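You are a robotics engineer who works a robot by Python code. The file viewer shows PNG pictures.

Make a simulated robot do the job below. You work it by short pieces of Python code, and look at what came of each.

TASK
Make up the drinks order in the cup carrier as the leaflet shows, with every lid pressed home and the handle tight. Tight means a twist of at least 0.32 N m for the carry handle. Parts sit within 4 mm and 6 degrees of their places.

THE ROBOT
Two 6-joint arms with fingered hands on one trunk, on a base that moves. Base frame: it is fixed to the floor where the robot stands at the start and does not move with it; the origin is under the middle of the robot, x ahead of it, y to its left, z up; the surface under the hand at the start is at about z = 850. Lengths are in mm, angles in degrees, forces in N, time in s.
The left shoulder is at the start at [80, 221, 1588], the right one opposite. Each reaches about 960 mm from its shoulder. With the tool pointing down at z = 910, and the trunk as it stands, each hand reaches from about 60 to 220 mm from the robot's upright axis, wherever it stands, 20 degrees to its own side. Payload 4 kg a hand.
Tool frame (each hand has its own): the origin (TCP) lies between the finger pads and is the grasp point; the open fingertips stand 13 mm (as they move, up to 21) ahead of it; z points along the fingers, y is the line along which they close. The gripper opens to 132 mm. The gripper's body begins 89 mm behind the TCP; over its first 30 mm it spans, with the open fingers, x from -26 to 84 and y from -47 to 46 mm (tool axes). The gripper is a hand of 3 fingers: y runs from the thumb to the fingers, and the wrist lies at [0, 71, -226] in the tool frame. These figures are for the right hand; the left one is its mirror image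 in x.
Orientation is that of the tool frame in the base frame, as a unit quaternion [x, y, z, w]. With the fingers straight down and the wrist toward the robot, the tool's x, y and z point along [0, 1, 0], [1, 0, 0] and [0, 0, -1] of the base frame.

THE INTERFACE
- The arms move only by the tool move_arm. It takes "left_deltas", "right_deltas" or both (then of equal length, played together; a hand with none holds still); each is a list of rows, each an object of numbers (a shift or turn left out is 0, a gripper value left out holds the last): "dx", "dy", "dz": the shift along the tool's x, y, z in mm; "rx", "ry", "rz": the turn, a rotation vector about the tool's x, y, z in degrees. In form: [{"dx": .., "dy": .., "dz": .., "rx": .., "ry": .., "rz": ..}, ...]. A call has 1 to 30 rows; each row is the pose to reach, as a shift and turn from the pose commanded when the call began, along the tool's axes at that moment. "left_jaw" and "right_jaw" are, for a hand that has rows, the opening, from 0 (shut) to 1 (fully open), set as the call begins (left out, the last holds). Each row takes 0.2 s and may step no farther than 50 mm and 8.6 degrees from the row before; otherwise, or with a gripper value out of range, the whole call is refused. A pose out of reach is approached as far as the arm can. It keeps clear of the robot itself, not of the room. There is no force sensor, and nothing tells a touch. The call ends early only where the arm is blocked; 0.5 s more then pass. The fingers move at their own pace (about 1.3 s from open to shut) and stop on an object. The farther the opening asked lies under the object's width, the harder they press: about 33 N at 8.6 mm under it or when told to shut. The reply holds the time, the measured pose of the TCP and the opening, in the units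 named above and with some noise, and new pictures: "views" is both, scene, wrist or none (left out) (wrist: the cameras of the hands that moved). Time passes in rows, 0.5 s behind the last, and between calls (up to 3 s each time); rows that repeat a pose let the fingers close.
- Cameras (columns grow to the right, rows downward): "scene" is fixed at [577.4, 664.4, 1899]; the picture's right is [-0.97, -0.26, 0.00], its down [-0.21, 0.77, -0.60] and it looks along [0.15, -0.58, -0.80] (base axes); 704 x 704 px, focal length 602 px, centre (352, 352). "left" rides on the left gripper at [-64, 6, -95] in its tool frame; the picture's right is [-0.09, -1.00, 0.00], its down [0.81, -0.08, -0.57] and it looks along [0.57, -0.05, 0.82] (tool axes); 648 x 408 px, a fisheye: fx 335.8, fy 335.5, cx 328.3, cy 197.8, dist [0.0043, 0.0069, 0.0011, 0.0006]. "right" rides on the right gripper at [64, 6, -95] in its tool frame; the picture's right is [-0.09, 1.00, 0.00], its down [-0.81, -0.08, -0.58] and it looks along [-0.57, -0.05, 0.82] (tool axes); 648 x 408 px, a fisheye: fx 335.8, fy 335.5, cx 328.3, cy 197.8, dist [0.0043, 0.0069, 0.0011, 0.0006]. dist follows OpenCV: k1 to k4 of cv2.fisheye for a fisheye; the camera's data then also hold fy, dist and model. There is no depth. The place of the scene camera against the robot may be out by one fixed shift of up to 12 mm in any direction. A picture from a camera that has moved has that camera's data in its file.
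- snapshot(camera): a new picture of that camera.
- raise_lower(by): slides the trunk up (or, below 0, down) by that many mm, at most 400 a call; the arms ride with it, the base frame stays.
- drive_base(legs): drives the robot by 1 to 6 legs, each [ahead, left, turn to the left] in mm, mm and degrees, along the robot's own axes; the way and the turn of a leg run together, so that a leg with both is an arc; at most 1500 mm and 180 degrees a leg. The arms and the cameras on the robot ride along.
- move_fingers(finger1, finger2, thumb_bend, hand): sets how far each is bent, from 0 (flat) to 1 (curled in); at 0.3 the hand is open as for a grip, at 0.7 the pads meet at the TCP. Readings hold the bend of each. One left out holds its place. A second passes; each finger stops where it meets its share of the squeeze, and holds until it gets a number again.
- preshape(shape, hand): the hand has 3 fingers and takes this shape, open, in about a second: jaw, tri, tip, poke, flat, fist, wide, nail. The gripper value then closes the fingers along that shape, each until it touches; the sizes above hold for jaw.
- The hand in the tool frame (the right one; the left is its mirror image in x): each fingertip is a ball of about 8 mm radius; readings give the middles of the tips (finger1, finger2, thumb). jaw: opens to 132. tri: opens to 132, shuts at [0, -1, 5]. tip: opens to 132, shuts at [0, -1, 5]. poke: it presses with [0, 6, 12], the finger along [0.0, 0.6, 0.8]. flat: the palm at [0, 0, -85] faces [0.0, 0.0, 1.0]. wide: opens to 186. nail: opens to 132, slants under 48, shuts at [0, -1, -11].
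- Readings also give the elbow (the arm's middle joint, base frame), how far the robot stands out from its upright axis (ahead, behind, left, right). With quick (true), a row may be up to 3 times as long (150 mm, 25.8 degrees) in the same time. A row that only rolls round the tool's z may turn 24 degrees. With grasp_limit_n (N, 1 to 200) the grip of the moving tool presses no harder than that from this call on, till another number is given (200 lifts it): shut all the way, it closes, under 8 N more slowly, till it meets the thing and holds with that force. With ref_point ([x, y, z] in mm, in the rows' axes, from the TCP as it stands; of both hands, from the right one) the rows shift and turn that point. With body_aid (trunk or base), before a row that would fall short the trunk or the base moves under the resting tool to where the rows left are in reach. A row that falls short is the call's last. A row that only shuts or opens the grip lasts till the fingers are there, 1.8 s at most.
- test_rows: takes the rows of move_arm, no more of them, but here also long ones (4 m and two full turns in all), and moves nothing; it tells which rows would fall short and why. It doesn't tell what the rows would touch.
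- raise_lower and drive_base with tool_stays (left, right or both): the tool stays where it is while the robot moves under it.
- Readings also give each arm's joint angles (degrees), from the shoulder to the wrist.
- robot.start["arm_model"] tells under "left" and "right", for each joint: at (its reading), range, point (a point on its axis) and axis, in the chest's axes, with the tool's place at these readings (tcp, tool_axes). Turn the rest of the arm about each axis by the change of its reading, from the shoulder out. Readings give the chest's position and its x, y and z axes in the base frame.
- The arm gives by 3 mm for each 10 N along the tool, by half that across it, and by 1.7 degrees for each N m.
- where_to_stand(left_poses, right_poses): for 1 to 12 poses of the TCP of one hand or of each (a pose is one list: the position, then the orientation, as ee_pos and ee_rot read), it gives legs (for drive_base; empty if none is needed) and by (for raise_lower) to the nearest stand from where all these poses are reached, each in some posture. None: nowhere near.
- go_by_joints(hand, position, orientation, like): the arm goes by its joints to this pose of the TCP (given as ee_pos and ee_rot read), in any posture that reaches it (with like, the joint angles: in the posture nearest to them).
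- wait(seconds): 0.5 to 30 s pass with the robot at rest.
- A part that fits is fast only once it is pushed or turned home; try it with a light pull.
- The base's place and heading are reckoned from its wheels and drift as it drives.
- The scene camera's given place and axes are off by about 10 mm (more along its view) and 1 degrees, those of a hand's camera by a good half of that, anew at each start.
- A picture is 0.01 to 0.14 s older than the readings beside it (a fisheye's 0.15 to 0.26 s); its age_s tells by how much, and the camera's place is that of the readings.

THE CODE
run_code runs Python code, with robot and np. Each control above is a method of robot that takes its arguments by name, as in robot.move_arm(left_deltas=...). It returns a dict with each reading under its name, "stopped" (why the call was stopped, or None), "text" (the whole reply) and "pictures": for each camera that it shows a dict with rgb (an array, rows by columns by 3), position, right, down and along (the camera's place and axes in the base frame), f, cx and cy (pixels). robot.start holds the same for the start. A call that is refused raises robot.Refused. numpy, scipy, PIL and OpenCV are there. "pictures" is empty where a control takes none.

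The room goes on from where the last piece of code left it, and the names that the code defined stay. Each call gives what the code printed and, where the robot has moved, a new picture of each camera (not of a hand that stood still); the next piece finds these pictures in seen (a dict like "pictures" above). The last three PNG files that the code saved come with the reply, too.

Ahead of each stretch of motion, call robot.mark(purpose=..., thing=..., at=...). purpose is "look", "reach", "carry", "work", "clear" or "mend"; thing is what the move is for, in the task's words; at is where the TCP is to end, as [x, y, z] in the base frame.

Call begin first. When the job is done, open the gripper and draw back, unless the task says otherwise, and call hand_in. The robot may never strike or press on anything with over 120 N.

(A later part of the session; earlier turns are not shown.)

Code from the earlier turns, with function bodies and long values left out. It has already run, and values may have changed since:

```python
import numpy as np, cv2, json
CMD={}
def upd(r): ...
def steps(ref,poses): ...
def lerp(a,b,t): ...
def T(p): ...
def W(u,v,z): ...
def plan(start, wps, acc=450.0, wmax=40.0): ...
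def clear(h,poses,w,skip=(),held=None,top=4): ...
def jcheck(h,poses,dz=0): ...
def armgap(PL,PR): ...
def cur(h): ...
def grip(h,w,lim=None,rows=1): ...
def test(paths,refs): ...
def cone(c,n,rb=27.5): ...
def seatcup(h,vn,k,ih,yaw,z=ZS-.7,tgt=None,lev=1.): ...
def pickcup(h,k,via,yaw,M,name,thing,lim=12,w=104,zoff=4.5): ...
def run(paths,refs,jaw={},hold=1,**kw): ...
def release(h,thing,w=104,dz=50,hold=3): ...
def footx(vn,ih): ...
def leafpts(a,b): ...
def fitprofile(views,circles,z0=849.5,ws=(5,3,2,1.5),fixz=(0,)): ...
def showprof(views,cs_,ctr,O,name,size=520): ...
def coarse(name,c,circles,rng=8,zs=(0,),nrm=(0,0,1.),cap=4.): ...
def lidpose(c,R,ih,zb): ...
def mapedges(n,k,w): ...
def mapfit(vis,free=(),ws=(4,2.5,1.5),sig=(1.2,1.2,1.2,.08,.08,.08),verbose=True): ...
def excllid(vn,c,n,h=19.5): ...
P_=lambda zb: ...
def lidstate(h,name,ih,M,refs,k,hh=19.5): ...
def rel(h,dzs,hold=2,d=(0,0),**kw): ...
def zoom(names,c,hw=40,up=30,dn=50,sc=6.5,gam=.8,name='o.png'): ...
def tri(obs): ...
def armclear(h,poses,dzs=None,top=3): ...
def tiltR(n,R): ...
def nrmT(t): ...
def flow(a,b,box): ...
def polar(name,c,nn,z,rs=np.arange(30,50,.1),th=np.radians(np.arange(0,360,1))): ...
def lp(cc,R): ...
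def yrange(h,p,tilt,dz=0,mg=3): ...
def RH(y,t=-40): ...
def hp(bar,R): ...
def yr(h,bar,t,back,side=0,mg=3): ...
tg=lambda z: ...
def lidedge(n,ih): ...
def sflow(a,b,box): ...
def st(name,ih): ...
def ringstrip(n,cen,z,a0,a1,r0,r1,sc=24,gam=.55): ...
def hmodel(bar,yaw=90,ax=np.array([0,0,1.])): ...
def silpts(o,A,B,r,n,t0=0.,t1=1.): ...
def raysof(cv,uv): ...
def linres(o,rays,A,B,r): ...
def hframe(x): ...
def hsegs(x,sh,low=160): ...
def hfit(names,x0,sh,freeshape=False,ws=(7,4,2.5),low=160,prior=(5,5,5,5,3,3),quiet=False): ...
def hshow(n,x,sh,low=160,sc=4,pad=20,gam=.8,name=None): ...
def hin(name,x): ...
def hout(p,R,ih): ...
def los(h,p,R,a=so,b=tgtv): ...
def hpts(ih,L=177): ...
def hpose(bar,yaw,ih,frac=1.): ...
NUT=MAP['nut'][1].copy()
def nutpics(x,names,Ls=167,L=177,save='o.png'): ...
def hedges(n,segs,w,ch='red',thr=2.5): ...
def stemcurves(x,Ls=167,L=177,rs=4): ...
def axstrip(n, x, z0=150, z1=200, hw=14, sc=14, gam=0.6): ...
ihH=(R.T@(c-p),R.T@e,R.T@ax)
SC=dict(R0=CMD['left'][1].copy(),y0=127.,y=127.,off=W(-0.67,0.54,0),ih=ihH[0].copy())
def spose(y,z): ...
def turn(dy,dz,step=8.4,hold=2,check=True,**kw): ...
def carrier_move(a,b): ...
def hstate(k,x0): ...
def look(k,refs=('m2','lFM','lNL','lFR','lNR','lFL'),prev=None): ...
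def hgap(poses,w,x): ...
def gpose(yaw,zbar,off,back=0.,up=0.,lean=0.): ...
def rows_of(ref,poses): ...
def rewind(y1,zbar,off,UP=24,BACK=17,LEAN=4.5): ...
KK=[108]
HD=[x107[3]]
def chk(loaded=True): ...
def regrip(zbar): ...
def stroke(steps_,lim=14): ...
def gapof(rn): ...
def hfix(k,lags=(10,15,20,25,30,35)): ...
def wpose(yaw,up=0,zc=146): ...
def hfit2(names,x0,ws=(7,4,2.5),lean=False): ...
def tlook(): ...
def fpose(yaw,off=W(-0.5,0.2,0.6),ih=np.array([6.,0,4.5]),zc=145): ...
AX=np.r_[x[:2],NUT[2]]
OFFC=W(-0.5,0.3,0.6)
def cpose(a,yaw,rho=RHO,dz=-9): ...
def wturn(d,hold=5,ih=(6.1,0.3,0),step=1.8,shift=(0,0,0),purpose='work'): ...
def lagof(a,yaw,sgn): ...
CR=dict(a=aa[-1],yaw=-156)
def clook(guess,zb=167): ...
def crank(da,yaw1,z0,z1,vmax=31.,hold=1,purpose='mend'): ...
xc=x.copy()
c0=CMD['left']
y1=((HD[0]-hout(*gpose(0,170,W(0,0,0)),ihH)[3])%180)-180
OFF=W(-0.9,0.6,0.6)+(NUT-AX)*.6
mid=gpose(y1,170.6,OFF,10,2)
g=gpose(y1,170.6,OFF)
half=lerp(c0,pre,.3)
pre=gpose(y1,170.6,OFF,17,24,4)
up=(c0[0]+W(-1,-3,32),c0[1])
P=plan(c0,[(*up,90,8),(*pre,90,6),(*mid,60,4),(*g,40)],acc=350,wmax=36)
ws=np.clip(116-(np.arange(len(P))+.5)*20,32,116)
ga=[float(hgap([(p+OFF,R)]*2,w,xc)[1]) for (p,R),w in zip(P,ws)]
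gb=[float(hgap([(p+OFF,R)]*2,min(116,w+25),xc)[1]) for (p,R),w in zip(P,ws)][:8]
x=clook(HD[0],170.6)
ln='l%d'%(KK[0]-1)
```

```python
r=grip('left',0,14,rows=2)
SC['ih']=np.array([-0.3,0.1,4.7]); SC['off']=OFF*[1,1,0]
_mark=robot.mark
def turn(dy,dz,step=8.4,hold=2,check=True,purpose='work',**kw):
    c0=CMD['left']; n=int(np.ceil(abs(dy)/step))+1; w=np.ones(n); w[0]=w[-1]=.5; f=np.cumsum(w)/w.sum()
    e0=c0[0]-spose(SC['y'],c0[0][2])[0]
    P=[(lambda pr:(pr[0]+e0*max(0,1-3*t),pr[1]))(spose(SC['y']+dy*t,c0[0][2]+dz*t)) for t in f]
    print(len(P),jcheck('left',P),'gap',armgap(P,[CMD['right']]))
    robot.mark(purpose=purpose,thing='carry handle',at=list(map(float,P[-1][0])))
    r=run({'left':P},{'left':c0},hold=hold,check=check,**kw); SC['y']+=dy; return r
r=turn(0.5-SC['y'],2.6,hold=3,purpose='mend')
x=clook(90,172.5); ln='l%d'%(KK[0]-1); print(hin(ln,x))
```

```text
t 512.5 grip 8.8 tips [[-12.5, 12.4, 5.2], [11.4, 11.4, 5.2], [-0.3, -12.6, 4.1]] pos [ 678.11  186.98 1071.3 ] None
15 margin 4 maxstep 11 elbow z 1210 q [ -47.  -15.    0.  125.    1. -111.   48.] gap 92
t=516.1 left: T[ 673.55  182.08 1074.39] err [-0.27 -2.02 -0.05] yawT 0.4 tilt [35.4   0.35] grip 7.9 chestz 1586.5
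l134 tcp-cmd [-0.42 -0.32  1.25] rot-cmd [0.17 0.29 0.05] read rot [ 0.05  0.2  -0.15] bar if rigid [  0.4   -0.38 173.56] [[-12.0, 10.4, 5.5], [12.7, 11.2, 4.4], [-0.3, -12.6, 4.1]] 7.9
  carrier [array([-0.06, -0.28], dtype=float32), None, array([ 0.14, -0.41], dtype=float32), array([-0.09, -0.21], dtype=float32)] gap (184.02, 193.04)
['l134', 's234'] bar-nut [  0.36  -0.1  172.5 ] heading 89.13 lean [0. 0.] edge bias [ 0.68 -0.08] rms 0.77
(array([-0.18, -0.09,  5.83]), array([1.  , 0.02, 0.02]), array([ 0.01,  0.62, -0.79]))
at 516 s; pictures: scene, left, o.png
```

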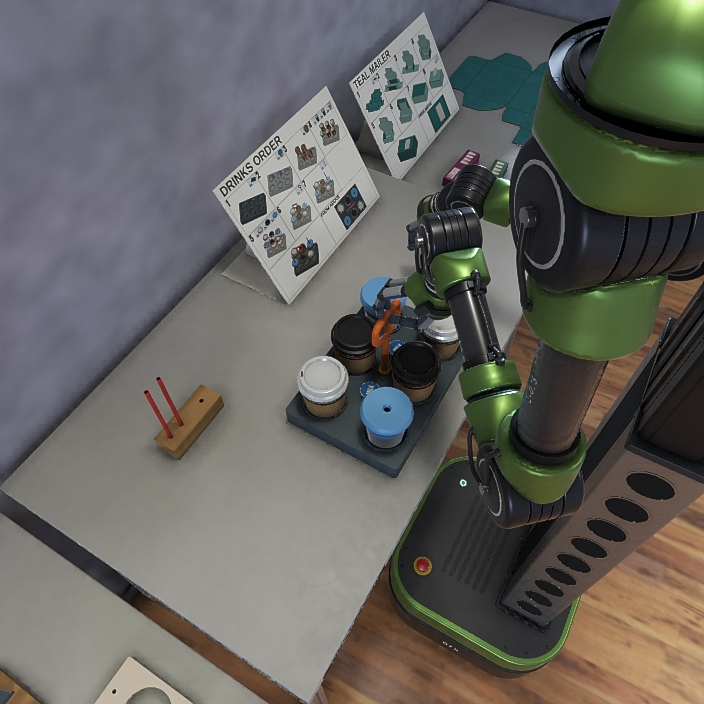

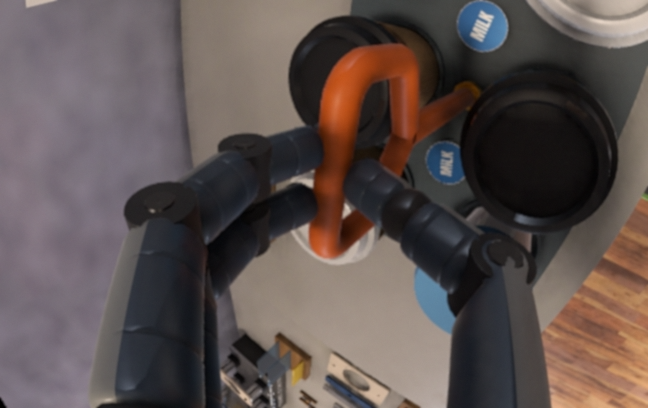

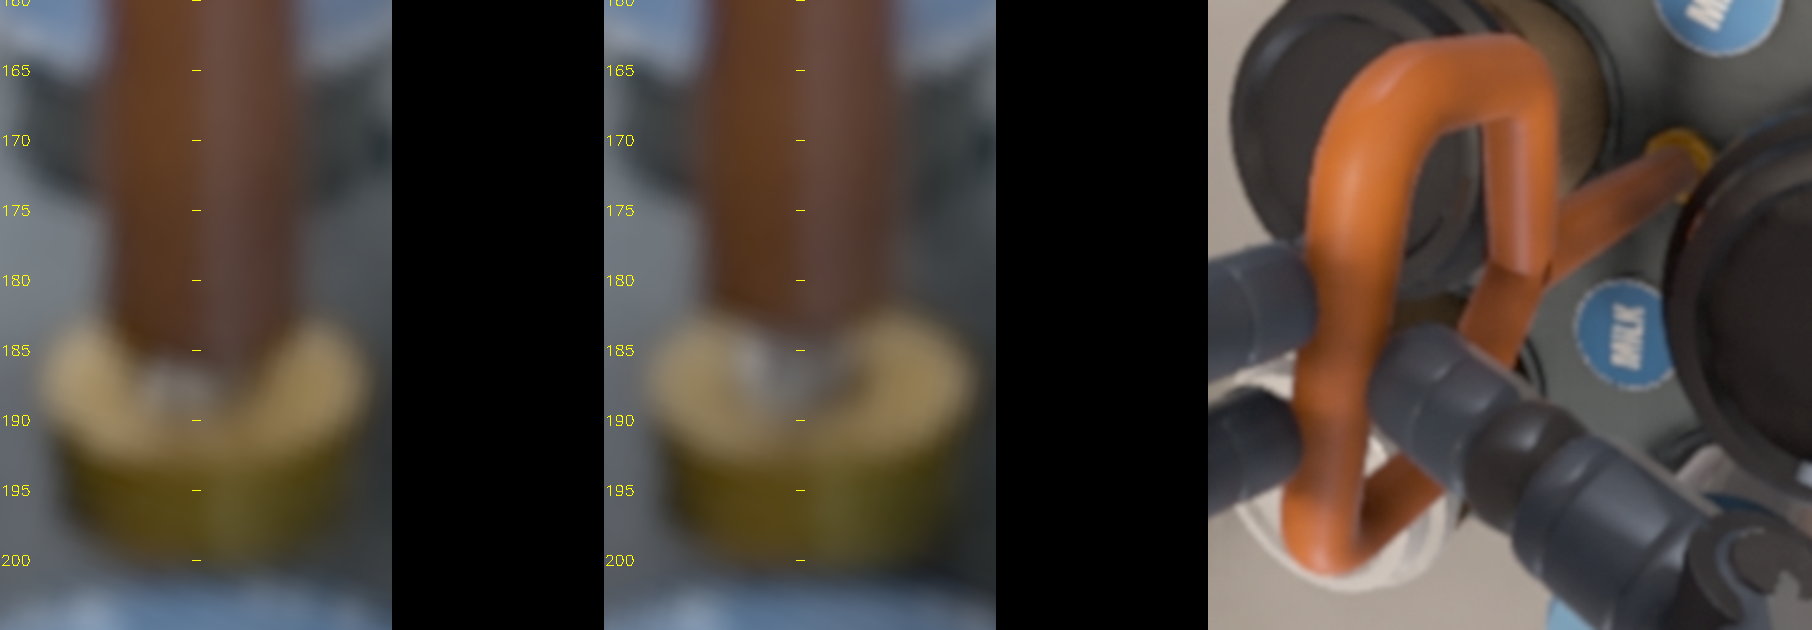

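```python
robot.mark(purpose='mend',thing='carry handle',at=list(map(float,CMD['left'][0]+[0,0,-4.6])))
r=rel('left',[2,3.5,3.5,1,-2,-4.6],hold=2)
x=clook(89,171); ln='l%d'%(KK[0]-1); print(hin(ln,x))
```

```text
t=517.8 left: T[ 672.77  182.82 1071.44] err [-1.05 -1.28  1.59] yawT 0.2 tilt [35.53  0.35] grip 8.1 chestz 1588.2
l135 tcp-cmd [-1.44 -0.24  3.19] rot-cmd [ 0.16  0.11 -0.03] read rot [ 0.   -0.04 -0.16] bar if rigid [ -0.61  -0.3  170.9 ] [[-12.0, 10.4, 5.5], [12.6, 11.3, 5.0], [0.4, -11.5, 3.5]] 8.1
  carrier [array([-0.06, -0.33], dtype=float32), None, array([ 0.13, -0.44], dtype=float32), array([-0.09, -0.22], dtype=float32)] gap (185.74, 193.11)
['l135', 's235'] bar-nut [ -0.5   -0.51 171.  ] heading 88.44 lean [0. 0.] edge bias [ 0.91 -0.29] rms 0.53
(array([-0.66,  0.73,  5.01]), array([1.  , 0.02, 0.03]), array([ 0.  ,  0.62, -0.78]))
at 518 s; pictures: scene, o.png
```

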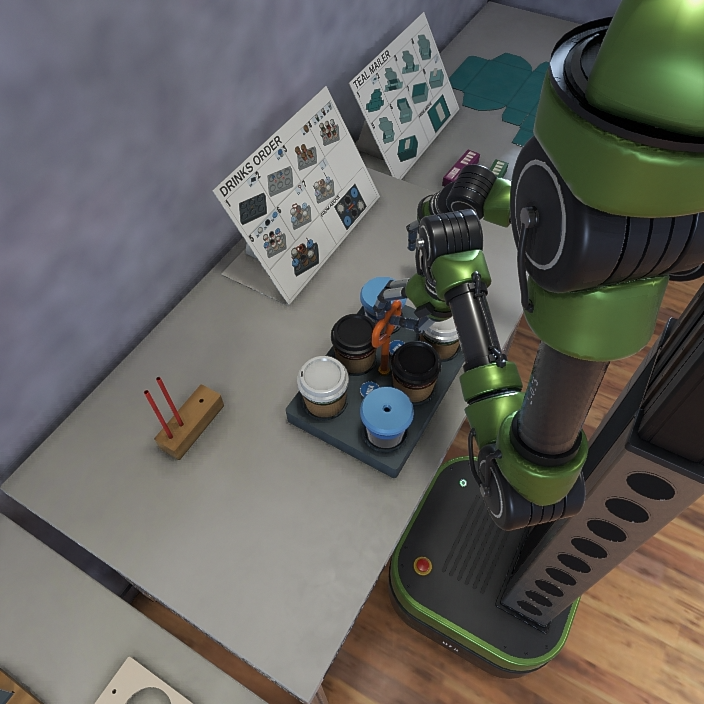

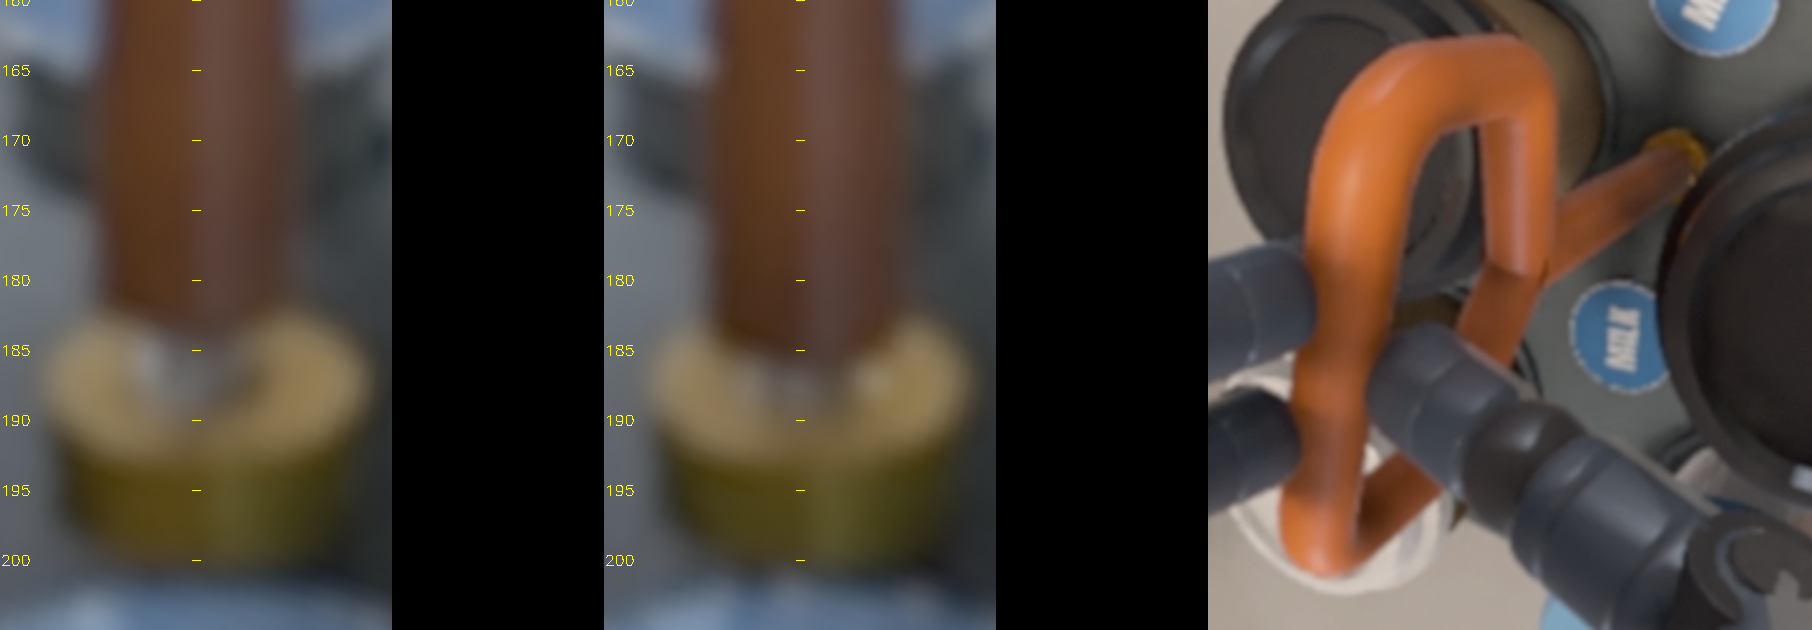

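```python
r=turn(-70,-0.2,hold=0)
r=rel('left',[2.5,4.8],hold=2)
x=clook(24,170.7); ln='l%d'%(KK[0]-1); print(hin(ln,x))
```

```text
10 margin 5 maxstep 11 elbow z 1217 q [ -26.  -15.    0.  124.   -1. -110.  -45.] gap 98
t=520.4 left: T[ 675.38  187.66 1071.  ] err [-0.66  0.91  1.35] yawT -69.6 tilt [ 12.81 -33.3 ] grip 9.4 chestz 1588.1
t=521.2 left: T[ 674.7   187.38 1072.16] err [-1.35  0.64 -2.28] yawT -69.6 tilt [ 12.61 -33.18] grip 9.4 chestz 1587.3
l136 tcp-cmd [-0.71  1.11 -0.62] rot-cmd [ 0.15 -0.05 -0.03] read rot [ 0.19 -0.03  0.16] bar if rigid [ -0.39   0.59 171.7 ] [[-12.6, 10.5, 4.2], [13.3, 9.5, 3.6], [-0.3, -12.5, 3.6]] 9.4
  carrier [array([-0.05, -0.35], dtype=float32), array([-3.47,  1.73], dtype=float32), array([-0.45,  0.88], dtype=float32), array([-0.21, -0.3 ], dtype=float32)] gap (185.88, 193.19)
['l136', 's236'] bar-nut [ -0.8    1.02 170.7 ] heading 23.31 lean [0. 0.] edge bias [0.91 0.09] rms 0.52
(array([-0.69, -0.46,  5.46]), array([ 1.  , -0.04, -0.03]), array([ 0.  ,  0.62, -0.79]))
at 521 s; pictures: scene, left, o.png
```

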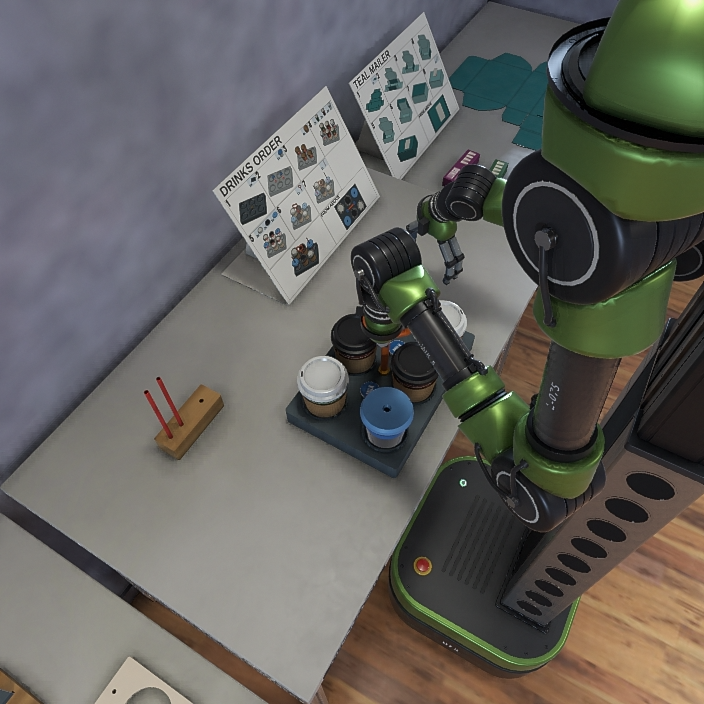

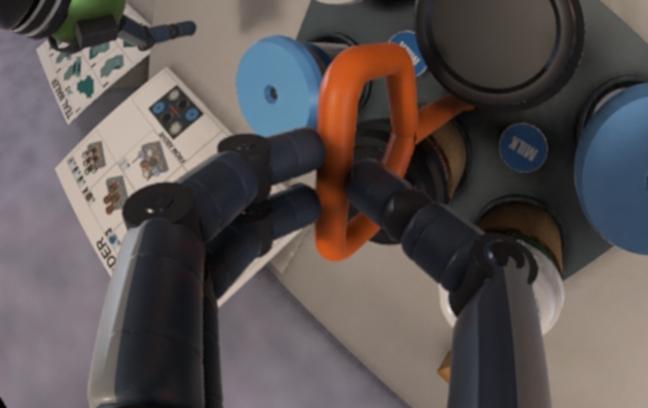

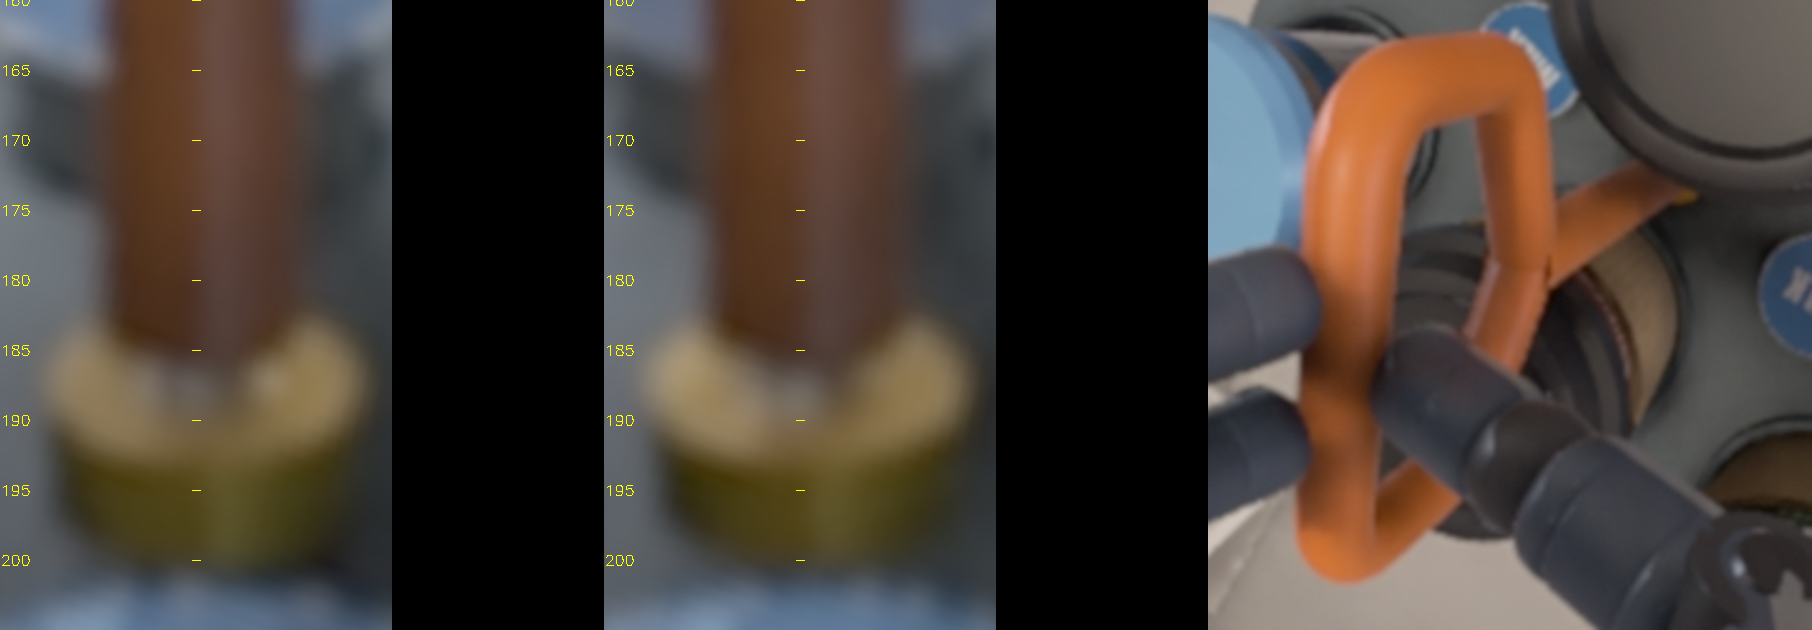

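```python
WCR=120; xc=x.copy(); c0=CMD['left']; y0=SC['y']; YC=104
n=22; w=np.ones(n); w[0]=.4; w[-1]=.6; f=np.cumsum(w)/w.sum()
P=[(c0[0]+[0,0,-1],c0[1]),(c0[0]+c0[1]@[0,0,-5],c0[1])]
for i,t in enumerate(f):
    y=y0+(YC-y0)*t; s=np.clip((y-0)/(YC-0),0,1); tl=-36*(1-s)
    R=RH(y,tl); Rb=RH(y,-36)
    pA=AX+[0,0,171]-R@np.array([0,0,4.5+10])-OFFC
    pB=cpose(YC+180-12,YC,rho=52,dz=-5.5)[0]
    s2=np.clip((t-.75)/.25,0,1); P.append((pA*(1-s2)+pB*s2,R))
print(steps(c0,P))
aa=YC+180-12-np.cumsum([18,26,30,30,24,12]); rr=[42,35,33,33,33,33]
P2=[cpose(a,YC,rho=r_,dz=-5.5) for a,r_ in zip(aa,rr)]
ws=np.clip(10+(np.arange(len(P))+.5)*20,10,WCR)
print(len(P+P2),steps(c0,P+P2),jcheck('left',P+P2),armgap(P+P2,[CMD['right']]),clear('left',P+P2,WCR),test({'left':P+P2},{'left':c0}))
print([float(hgap([(p+OFFC,R)]*2,w_,xc)[1]) for (p,R),w_ in zip(P+P2[:3],list(ws)+[WCR]*3)])
print([float(hgap([(p+OFFC,R)]*2,max(10,w_-25),xc)[1]) for (p,R),w_ in zip(P[:9],ws)],aa)
```

```text
(np.float64(5.8170311456950845), np.float64(8.742074364124582))
30 (np.float64(18.615732697921143), np.float64(8.742074364124582)) margin -3 maxstep 11 elbow z 1211 q [-11. -23.   0. 130.  36. -88. 119.] 76 {'cNM': 40, 'cNL': 51, 'cFM': 58, 'cNR': 65} left hand would fall short: row 13, 14, 15, 16 (row 13: joint 5 at its end (1 is at the shoulder); short by 4.0 mm and 8.0 degrees; another posture of the arm reaches the last pose; with body_aid the robot looks for a place from which the rows are in reach)
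[2.7, 12.7, 25.2, 33.6, 41.3, 42.6, 37.1, 31.4, 25.7, 20.1, 15.0, 12.0, 10.5, 11.0, 13.3, 17.2, 22.1, 27.6, 30.9, 32.7, 34.3, 34.6, 33.6, 32.3, 16.5, -1.4, -9.6]
[-2.3, 0.8, 13.3, 21.6, 29.5, 35.3, 29.9, 24.3, 18.6] [254 228 198 168 144 132]
at 521 s; pictures: scene
```

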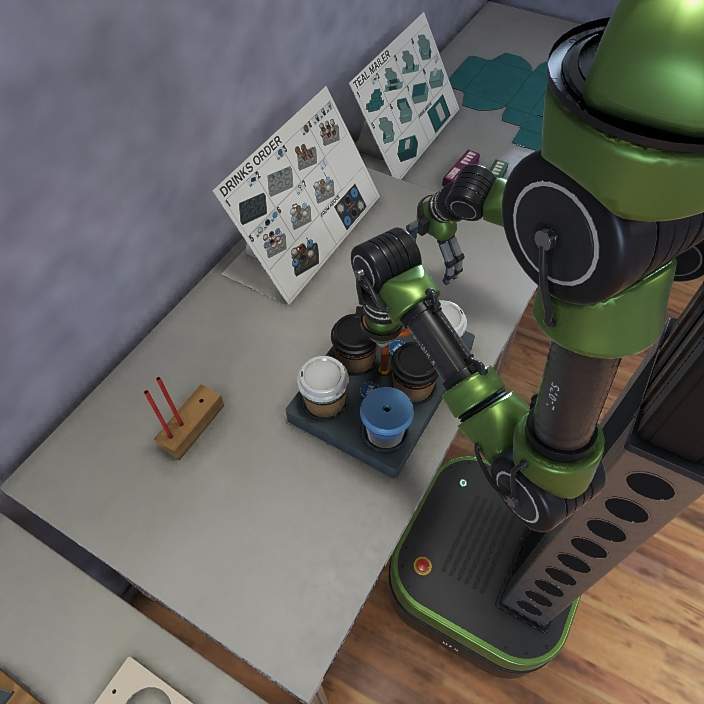

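```python
n=25; w=np.ones(n); w[0]=.4; w[-1]=.5; w[14:-1]=.85; f=np.cumsum(w)/w.sum()
P=[(c0[0]+[0,0,-1],c0[1]),(c0[0]+c0[1]@[0,0,-5],c0[1])]
for i,t in enumerate(f):
    y=y0+(YC-y0)*t; s=np.clip((y-28)/(YC-28),0,1); R=RH(y,-38.5*(1-s))
    pA=AX+[0,0,171]-R@np.array([0,0,4.5+9])-OFFC
    pB=cpose(YC+180-14,YC,rho=46,dz=-5.5)[0]
    s2=np.clip((t-.7)/.3,0,1); P.append((pA*(1-s2)+pB*s2,R))
P+=[cpose(a,YC,rho=r_,dz=-5.5) for a,r_ in ((254,37),(244,33))]
ws=np.clip(10+(np.arange(len(P))+.5)*20,10,WCR)
ga=[float(hgap([(p+OFFC,R)]*2,w_,xc)[1]) for (p,R),w_ in zip(P,ws)]
print(len(P),steps(c0,P),jcheck('left',P),armgap(P,[CMD['right']]),clear('left',P,WCR),ga)
assert min(ga[1:])>4 and steps(c0,P)[1]<8.55
robot.mark(purpose='reach',thing='carry handle',at=list(map(float,P[-1][0])))
r=run({'left':P},{'left':c0},jaw={'left':WCR},hold=0)
CR=dict(a=244.,yaw=YC)
Pt=[cpose(a,YC,dz=-7) for a in np.arange(220,-160,-30)]
print(jcheck('left',Pt),test({'left':Pt},{'left':CMD['left']}))
```

```text
29 (np.float64(14.589900171898412), np.float64(8.37445275518274)) margin 2 maxstep 11 elbow z 1211 q [-23. -20.   0. 127.  32. -83. 129.] 66 {'cNM': 40, 'cNL': 51, 'cNR': 55, 'cFM': 58} [2.7, 12.7, 25.0, 33.6, 39.4, 41.1, 36.9, 31.8, 26.4, 21.1, 16.0, 11.3, 7.5, 5.2, 4.9, 8.5, 12.9, 17.7, 21.8, 23.7, 25.3, 26.7, 28.0, 29.2, 28.8, 27.4, 26.1, 12.6, 5.5]
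t=529.6 left: T[ 645.09  221.54 1063.42] err [ 0.13  0.15 -0.03] yawT 103.9 tilt [-0.15  0.07] grip 121.1 chestz 1587.4
margin 17 maxstep 4 elbow z 1214 q [-22. -22.   0. 128.  32. -82. 128.] ok
at 530 s; pictures: scene, left
```

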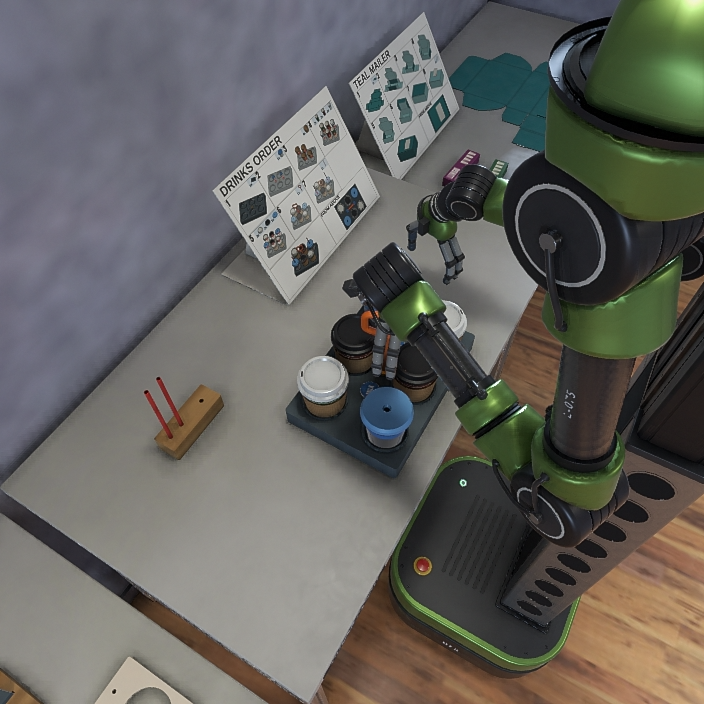

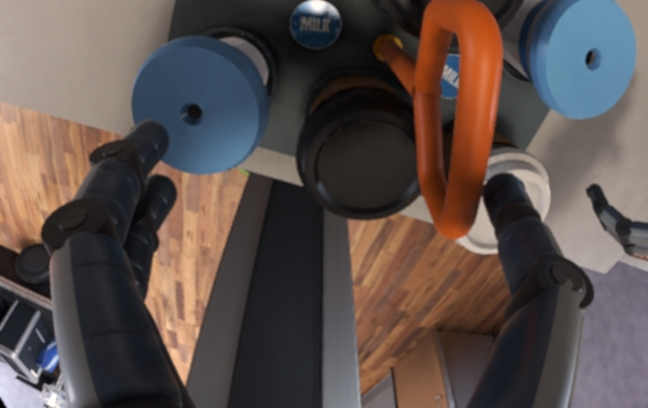

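```python
r=crank(-900,YC,3.5,0.5,vmax=33.5,purpose='work')
x=clook(CR['a']-23,167.5); print('in',round(203.3-x[3]+65.7))
```

```text
29 margin 17 maxstep 5 elbow z 1214 q [ -8. -18.   0. 125.  37. -90. 117.] 159
t=536.1 left: T[ 674.24  281.09 1060.01] err [ 0.35  0.38 -0.44] yawT 103.9 tilt [-0.29  0.24] grip 120.2 chestz 1587.4
l137 tcp-cmd [-1.5   2.14  0.01] rot-cmd [ 0.06  0.14 -0.16] read rot [ 0.16  0.28 -0.26] bar if rigid [ -3.88  99.77 156.89] [[-12.4, 68.1, 4.6], [12.0, 67.8, 4.5], [0.7, -66.7, 5.1]] 120.2
  carrier [array([-0.06, -0.37], dtype=float32), array([-12.93,  18.02], dtype=float32), array([ 0.37, -0.32], dtype=float32), array([-1.13, -0.23], dtype=float32)] gap (192.47, 193.4)
['l137', 's237'] bar-nut [ -0.1    1.72 167.5 ] heading -676.91 lean [0. 0.] edge bias [0.28 0.61] rms 0.39
in 946
at 536 s; pictures: scene, left, o.png
```

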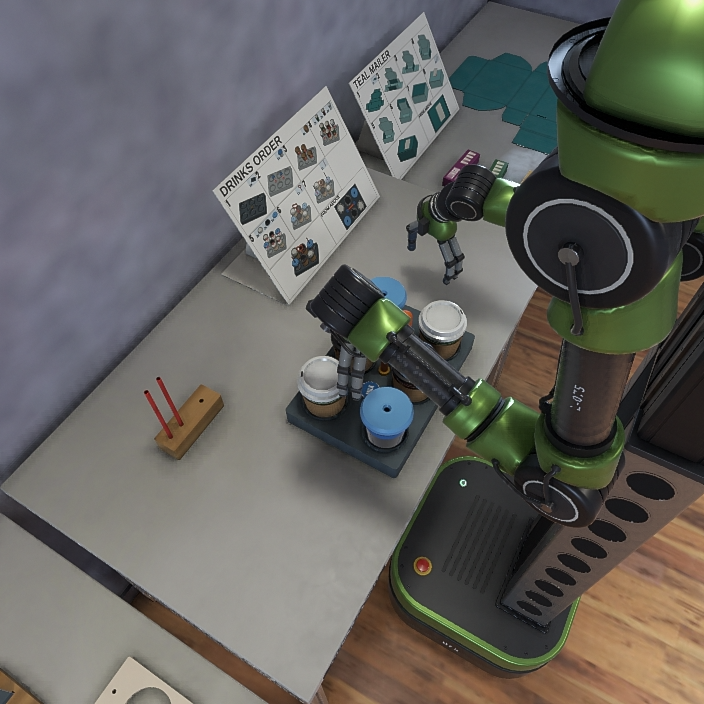

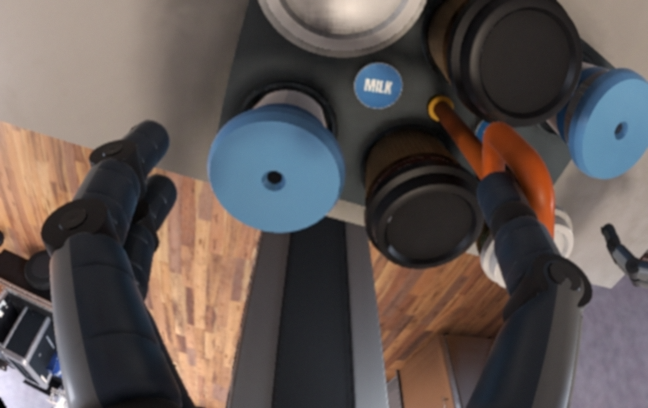

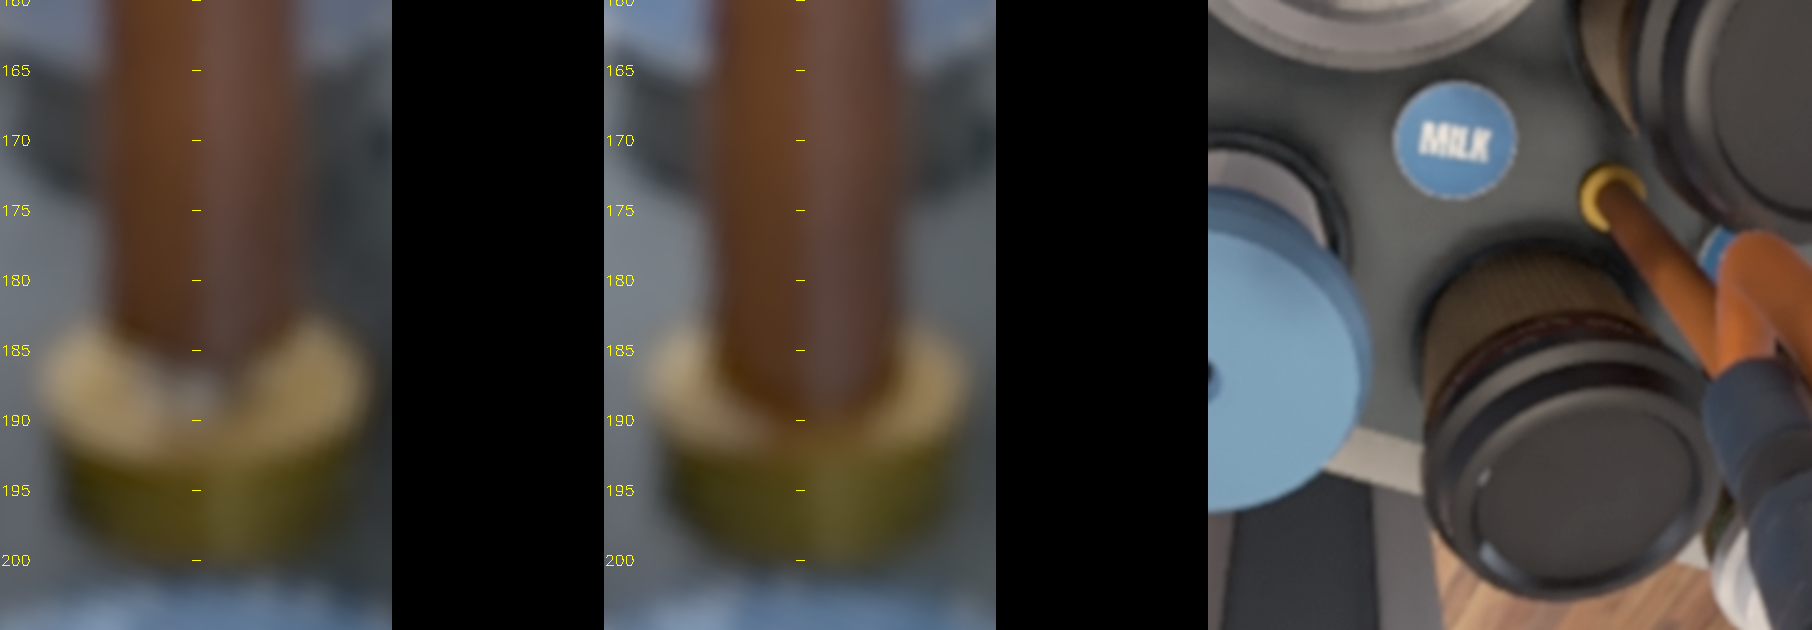

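```python
r=crank(-68,121,0.5,0.2,vmax=16,hold=2,purpose='work')
x=clook(CR['a']-22,167.2); print('in',round(203.3-x[3]+65.7),'lag',CR['a']-x[3])
```

```text
7 margin 21 maxstep 5 elbow z 1219 q [-20. -19.   0. 126.  25. -76. 141.] 192
t=538.7 left: T[ 673.63  241.75 1059.38] err [ 0.    0.76 -0.77] yawT 121.2 tilt [0.01 0.19] grip 120.7 chestz 1587.4
l138 tcp-cmd [-0.68  2.12  0.1 ] rot-cmd [-0.1   0.09  0.08] read rot [0.11 0.04 0.21] bar if rigid [ -3.53  60.08 156.68] [[-12.4, 68.1, 4.6], [12.0, 67.8, 4.5], [0.6, -70.0, 3.9]] 120.7
  carrier [array([-0.05, -0.38], dtype=float32), None, None, array([-0.14, -0.14], dtype=float32)] gap (189.32, 193.11)
['l138', 's238'] bar-nut [  0.14   1.81 167.2 ] heading -749.32 lean [0. 0.] edge bias [0.6 1. ] rms 0.49
in 1018 lag 25.32034800303677
at 539 s; pictures: scene, left, o.png
```

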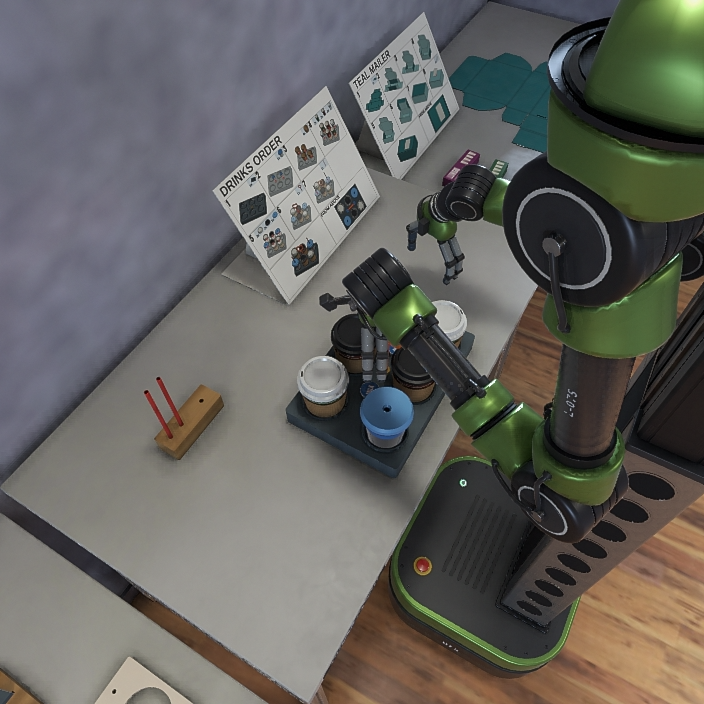

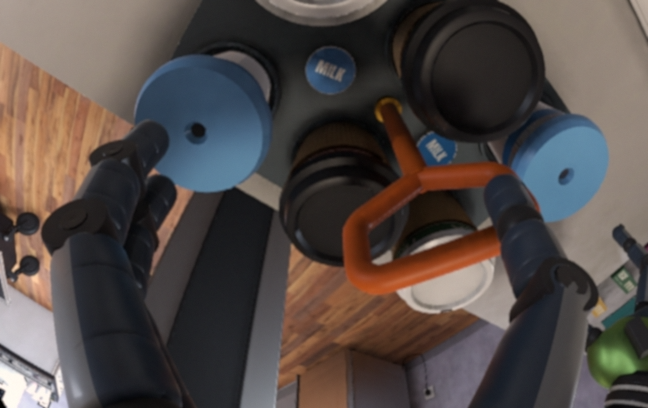

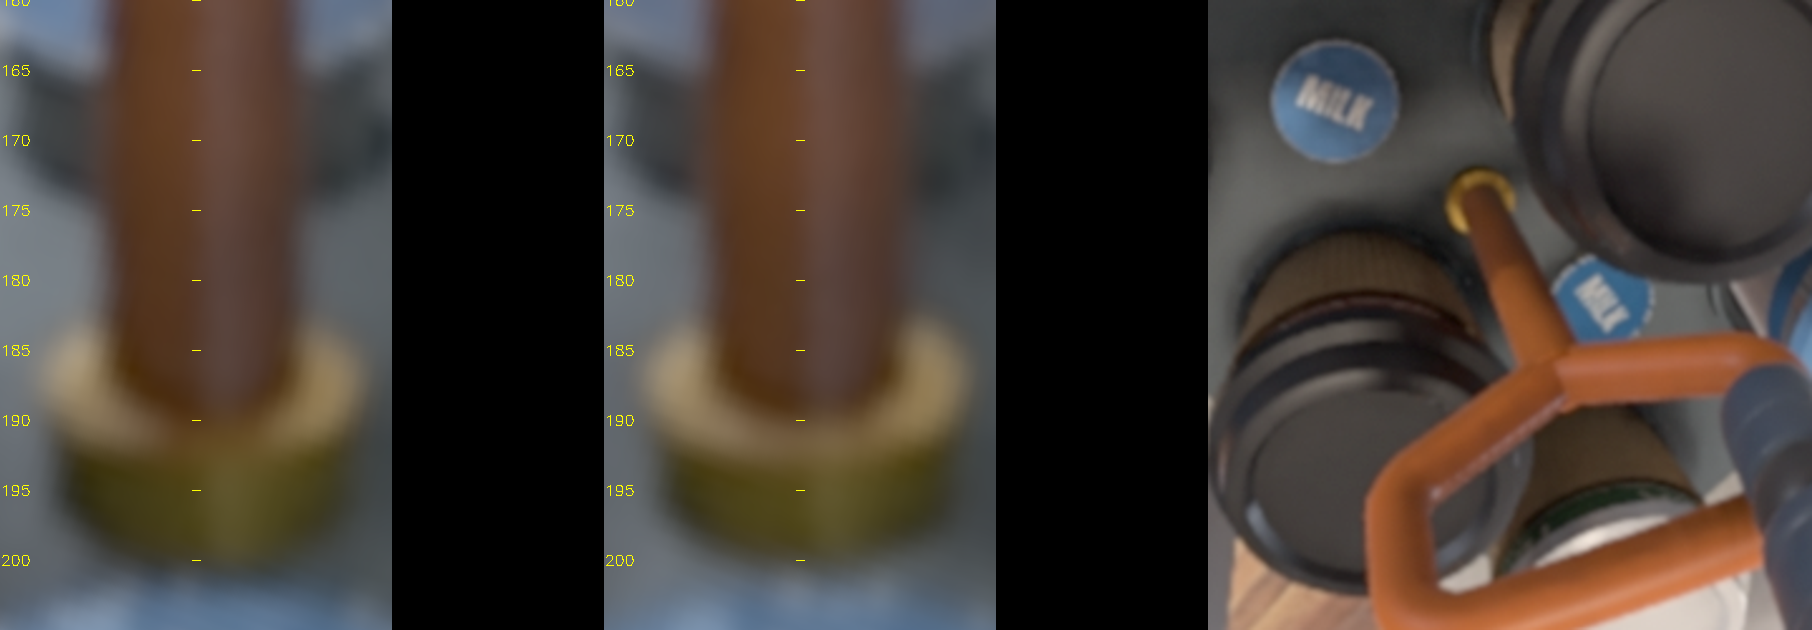

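```python
c0=CMD['left']; HDN=118.7; YF=HDN+14.9
a1=CR['a']-32.5; f=np.array([.15,.45,.78,1.])
P=[cpose(CR['a']+(a1-CR['a'])*t,CR['yaw']+(YF-CR['yaw'])*t,dz=-9) for t in f]
AX=np.r_[(AX[:2]+x[:2])/2,NUT[2]]; print(T(AX))
g=fpose(YF,off=W(-0.6,1.0,0.3),ih=np.array([5.8,0,4.5]))
P2=plan(P[-1],[(*g,70)],acc=350)
xn=np.r_[AX+[0,0,167],HDN,0,0]
print(jcheck('left',P+P2),hgap([(p+W(-.6,1,.3),R) for p,R in P2],WCR,xn))
robot.mark(purpose='work',thing='carry handle',at=list(map(float,g[0])))
r=run({'left':P+P2},{'left':c0},hold=3)
HD[0]=HDN; x=tlook()
```

```text
[676.1  185.23 898.55]
margin 7 maxstep 7 elbow z 1216 q [-32. -16.   0. 121.  10. -67. 165.] (array([ 0.2,  3.9, 11.9, 10.7]), np.float64(0.2))
t=541.0 left: T[ 682.1   186.85 1046.28] err [ 1.2  -1.38 -1.47] yawT 133.4 tilt [-0.12  0.16] grip 120.1 chestz 1586.6
l139 tcp-cmd [-0.28  0.14  0.62] rot-cmd [-0.09  0.23 -0.24] read rot [ 0.14  0.21 -0.11] bar if rigid [  3.96   5.33 144.8 ] [[-12.4, 68.1, 4.6], [12.0, 67.8, 4.5], [0.9, -68.7, 3.8]] 120.1
  carrier [array([-0.08, -0.36], dtype=float32), array([-0.28, -0.16], dtype=float32), array([-0.35,  0.7 ], dtype=float32), array([-0.1 , -0.21], dtype=float32)] gap (192.47, 193.47)
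['l139'] bar-nut [  0.49   1.53 167.  ] heading 120.61 lean [0. 0.] edge bias [0.96] rms 0.63
  in hand (array([  4.77,   0.24, -17.16]), array([-0.22,  0.98,  0.  ]))
at 541 s; pictures: scene, left, o.png
```

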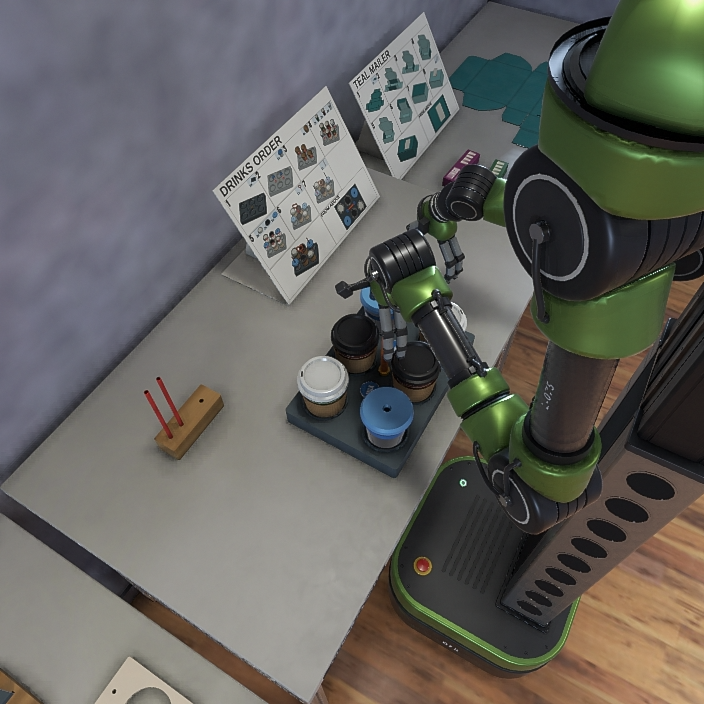

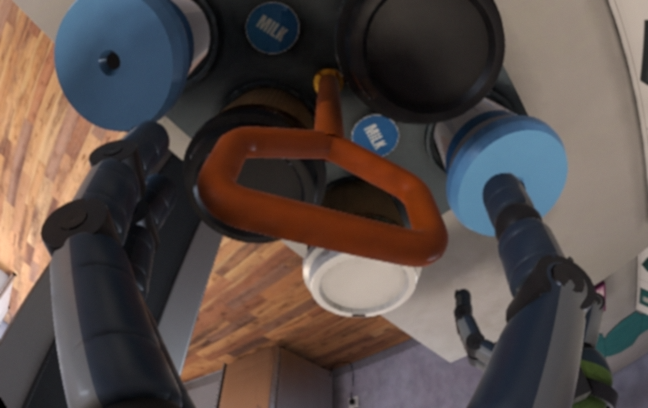

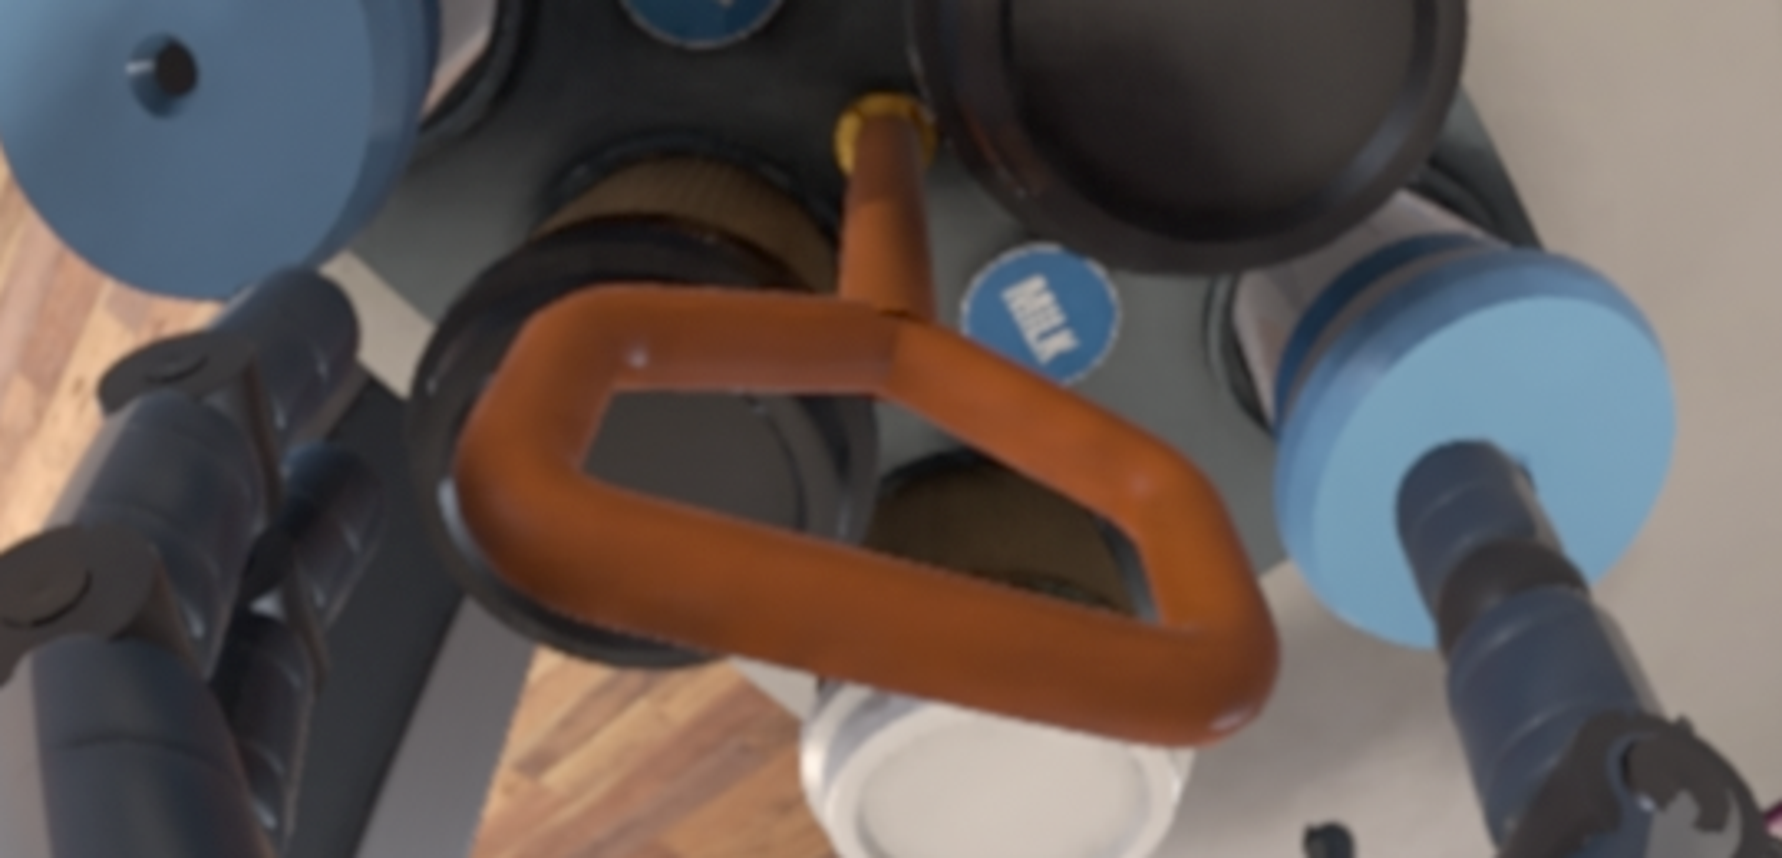

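```python
r=upd(robot.move_fingers(finger2=0.52,thumb_bend=0.53,hand='left')); print(r['left_bend'],r['left_fingertips'])
tp=np.array(r['left_fingertips']); assert tp[1,1]<50 and tp[2,1]>-46 and tp[0,1]>55
r=wturn(-26,hold=4,ih=(5.0,.3,0),step=3.3,shift=(-0.4,0,0)); HD[0]=97.5; x=tlook()
```

```text
[0.34, 0.49, 0.53] [[-12.4, 68.1, 4.6], [11.4, 42.6, 7.2], [-0.1, -37.8, 4.0]]
t=545.0 left: T[ 683.26  184.85 1046.58] err [ 0.95 -1.49 -1.17] yawT 108.4 tilt [ 0.05 -0.02] grip 88.6 chestz 1588.0
l140 tcp-cmd [ 0.16 -0.64  0.26] rot-cmd [-0.24  0.1   0.59] read rot [-0.11 -0.03  0.72] bar if rigid [  6.15   2.62 144.44] [[-12.4, 68.1, 4.6], [11.3, 38.9, 4.4], [-0.3, -35.2, 3.9]] 88.6
  carrier [array([-0.06, -0.36], dtype=float32), array([-1.91, -0.02], dtype=float32), array([-0.51,  0.82], dtype=float32), array([-0.41, -0.15], dtype=float32)] gap (189.61, 193.33)
['l140'] bar-nut [  0.7    1.11 167.  ] heading 97.98 lean [0. 0.] edge bias [1.07] rms 0.59
  in hand (array([  5.26,   0.78, -17.53]), array([-0.18,  0.98, -0.  ]))
at 545 s; pictures: scene, left, o.png
```

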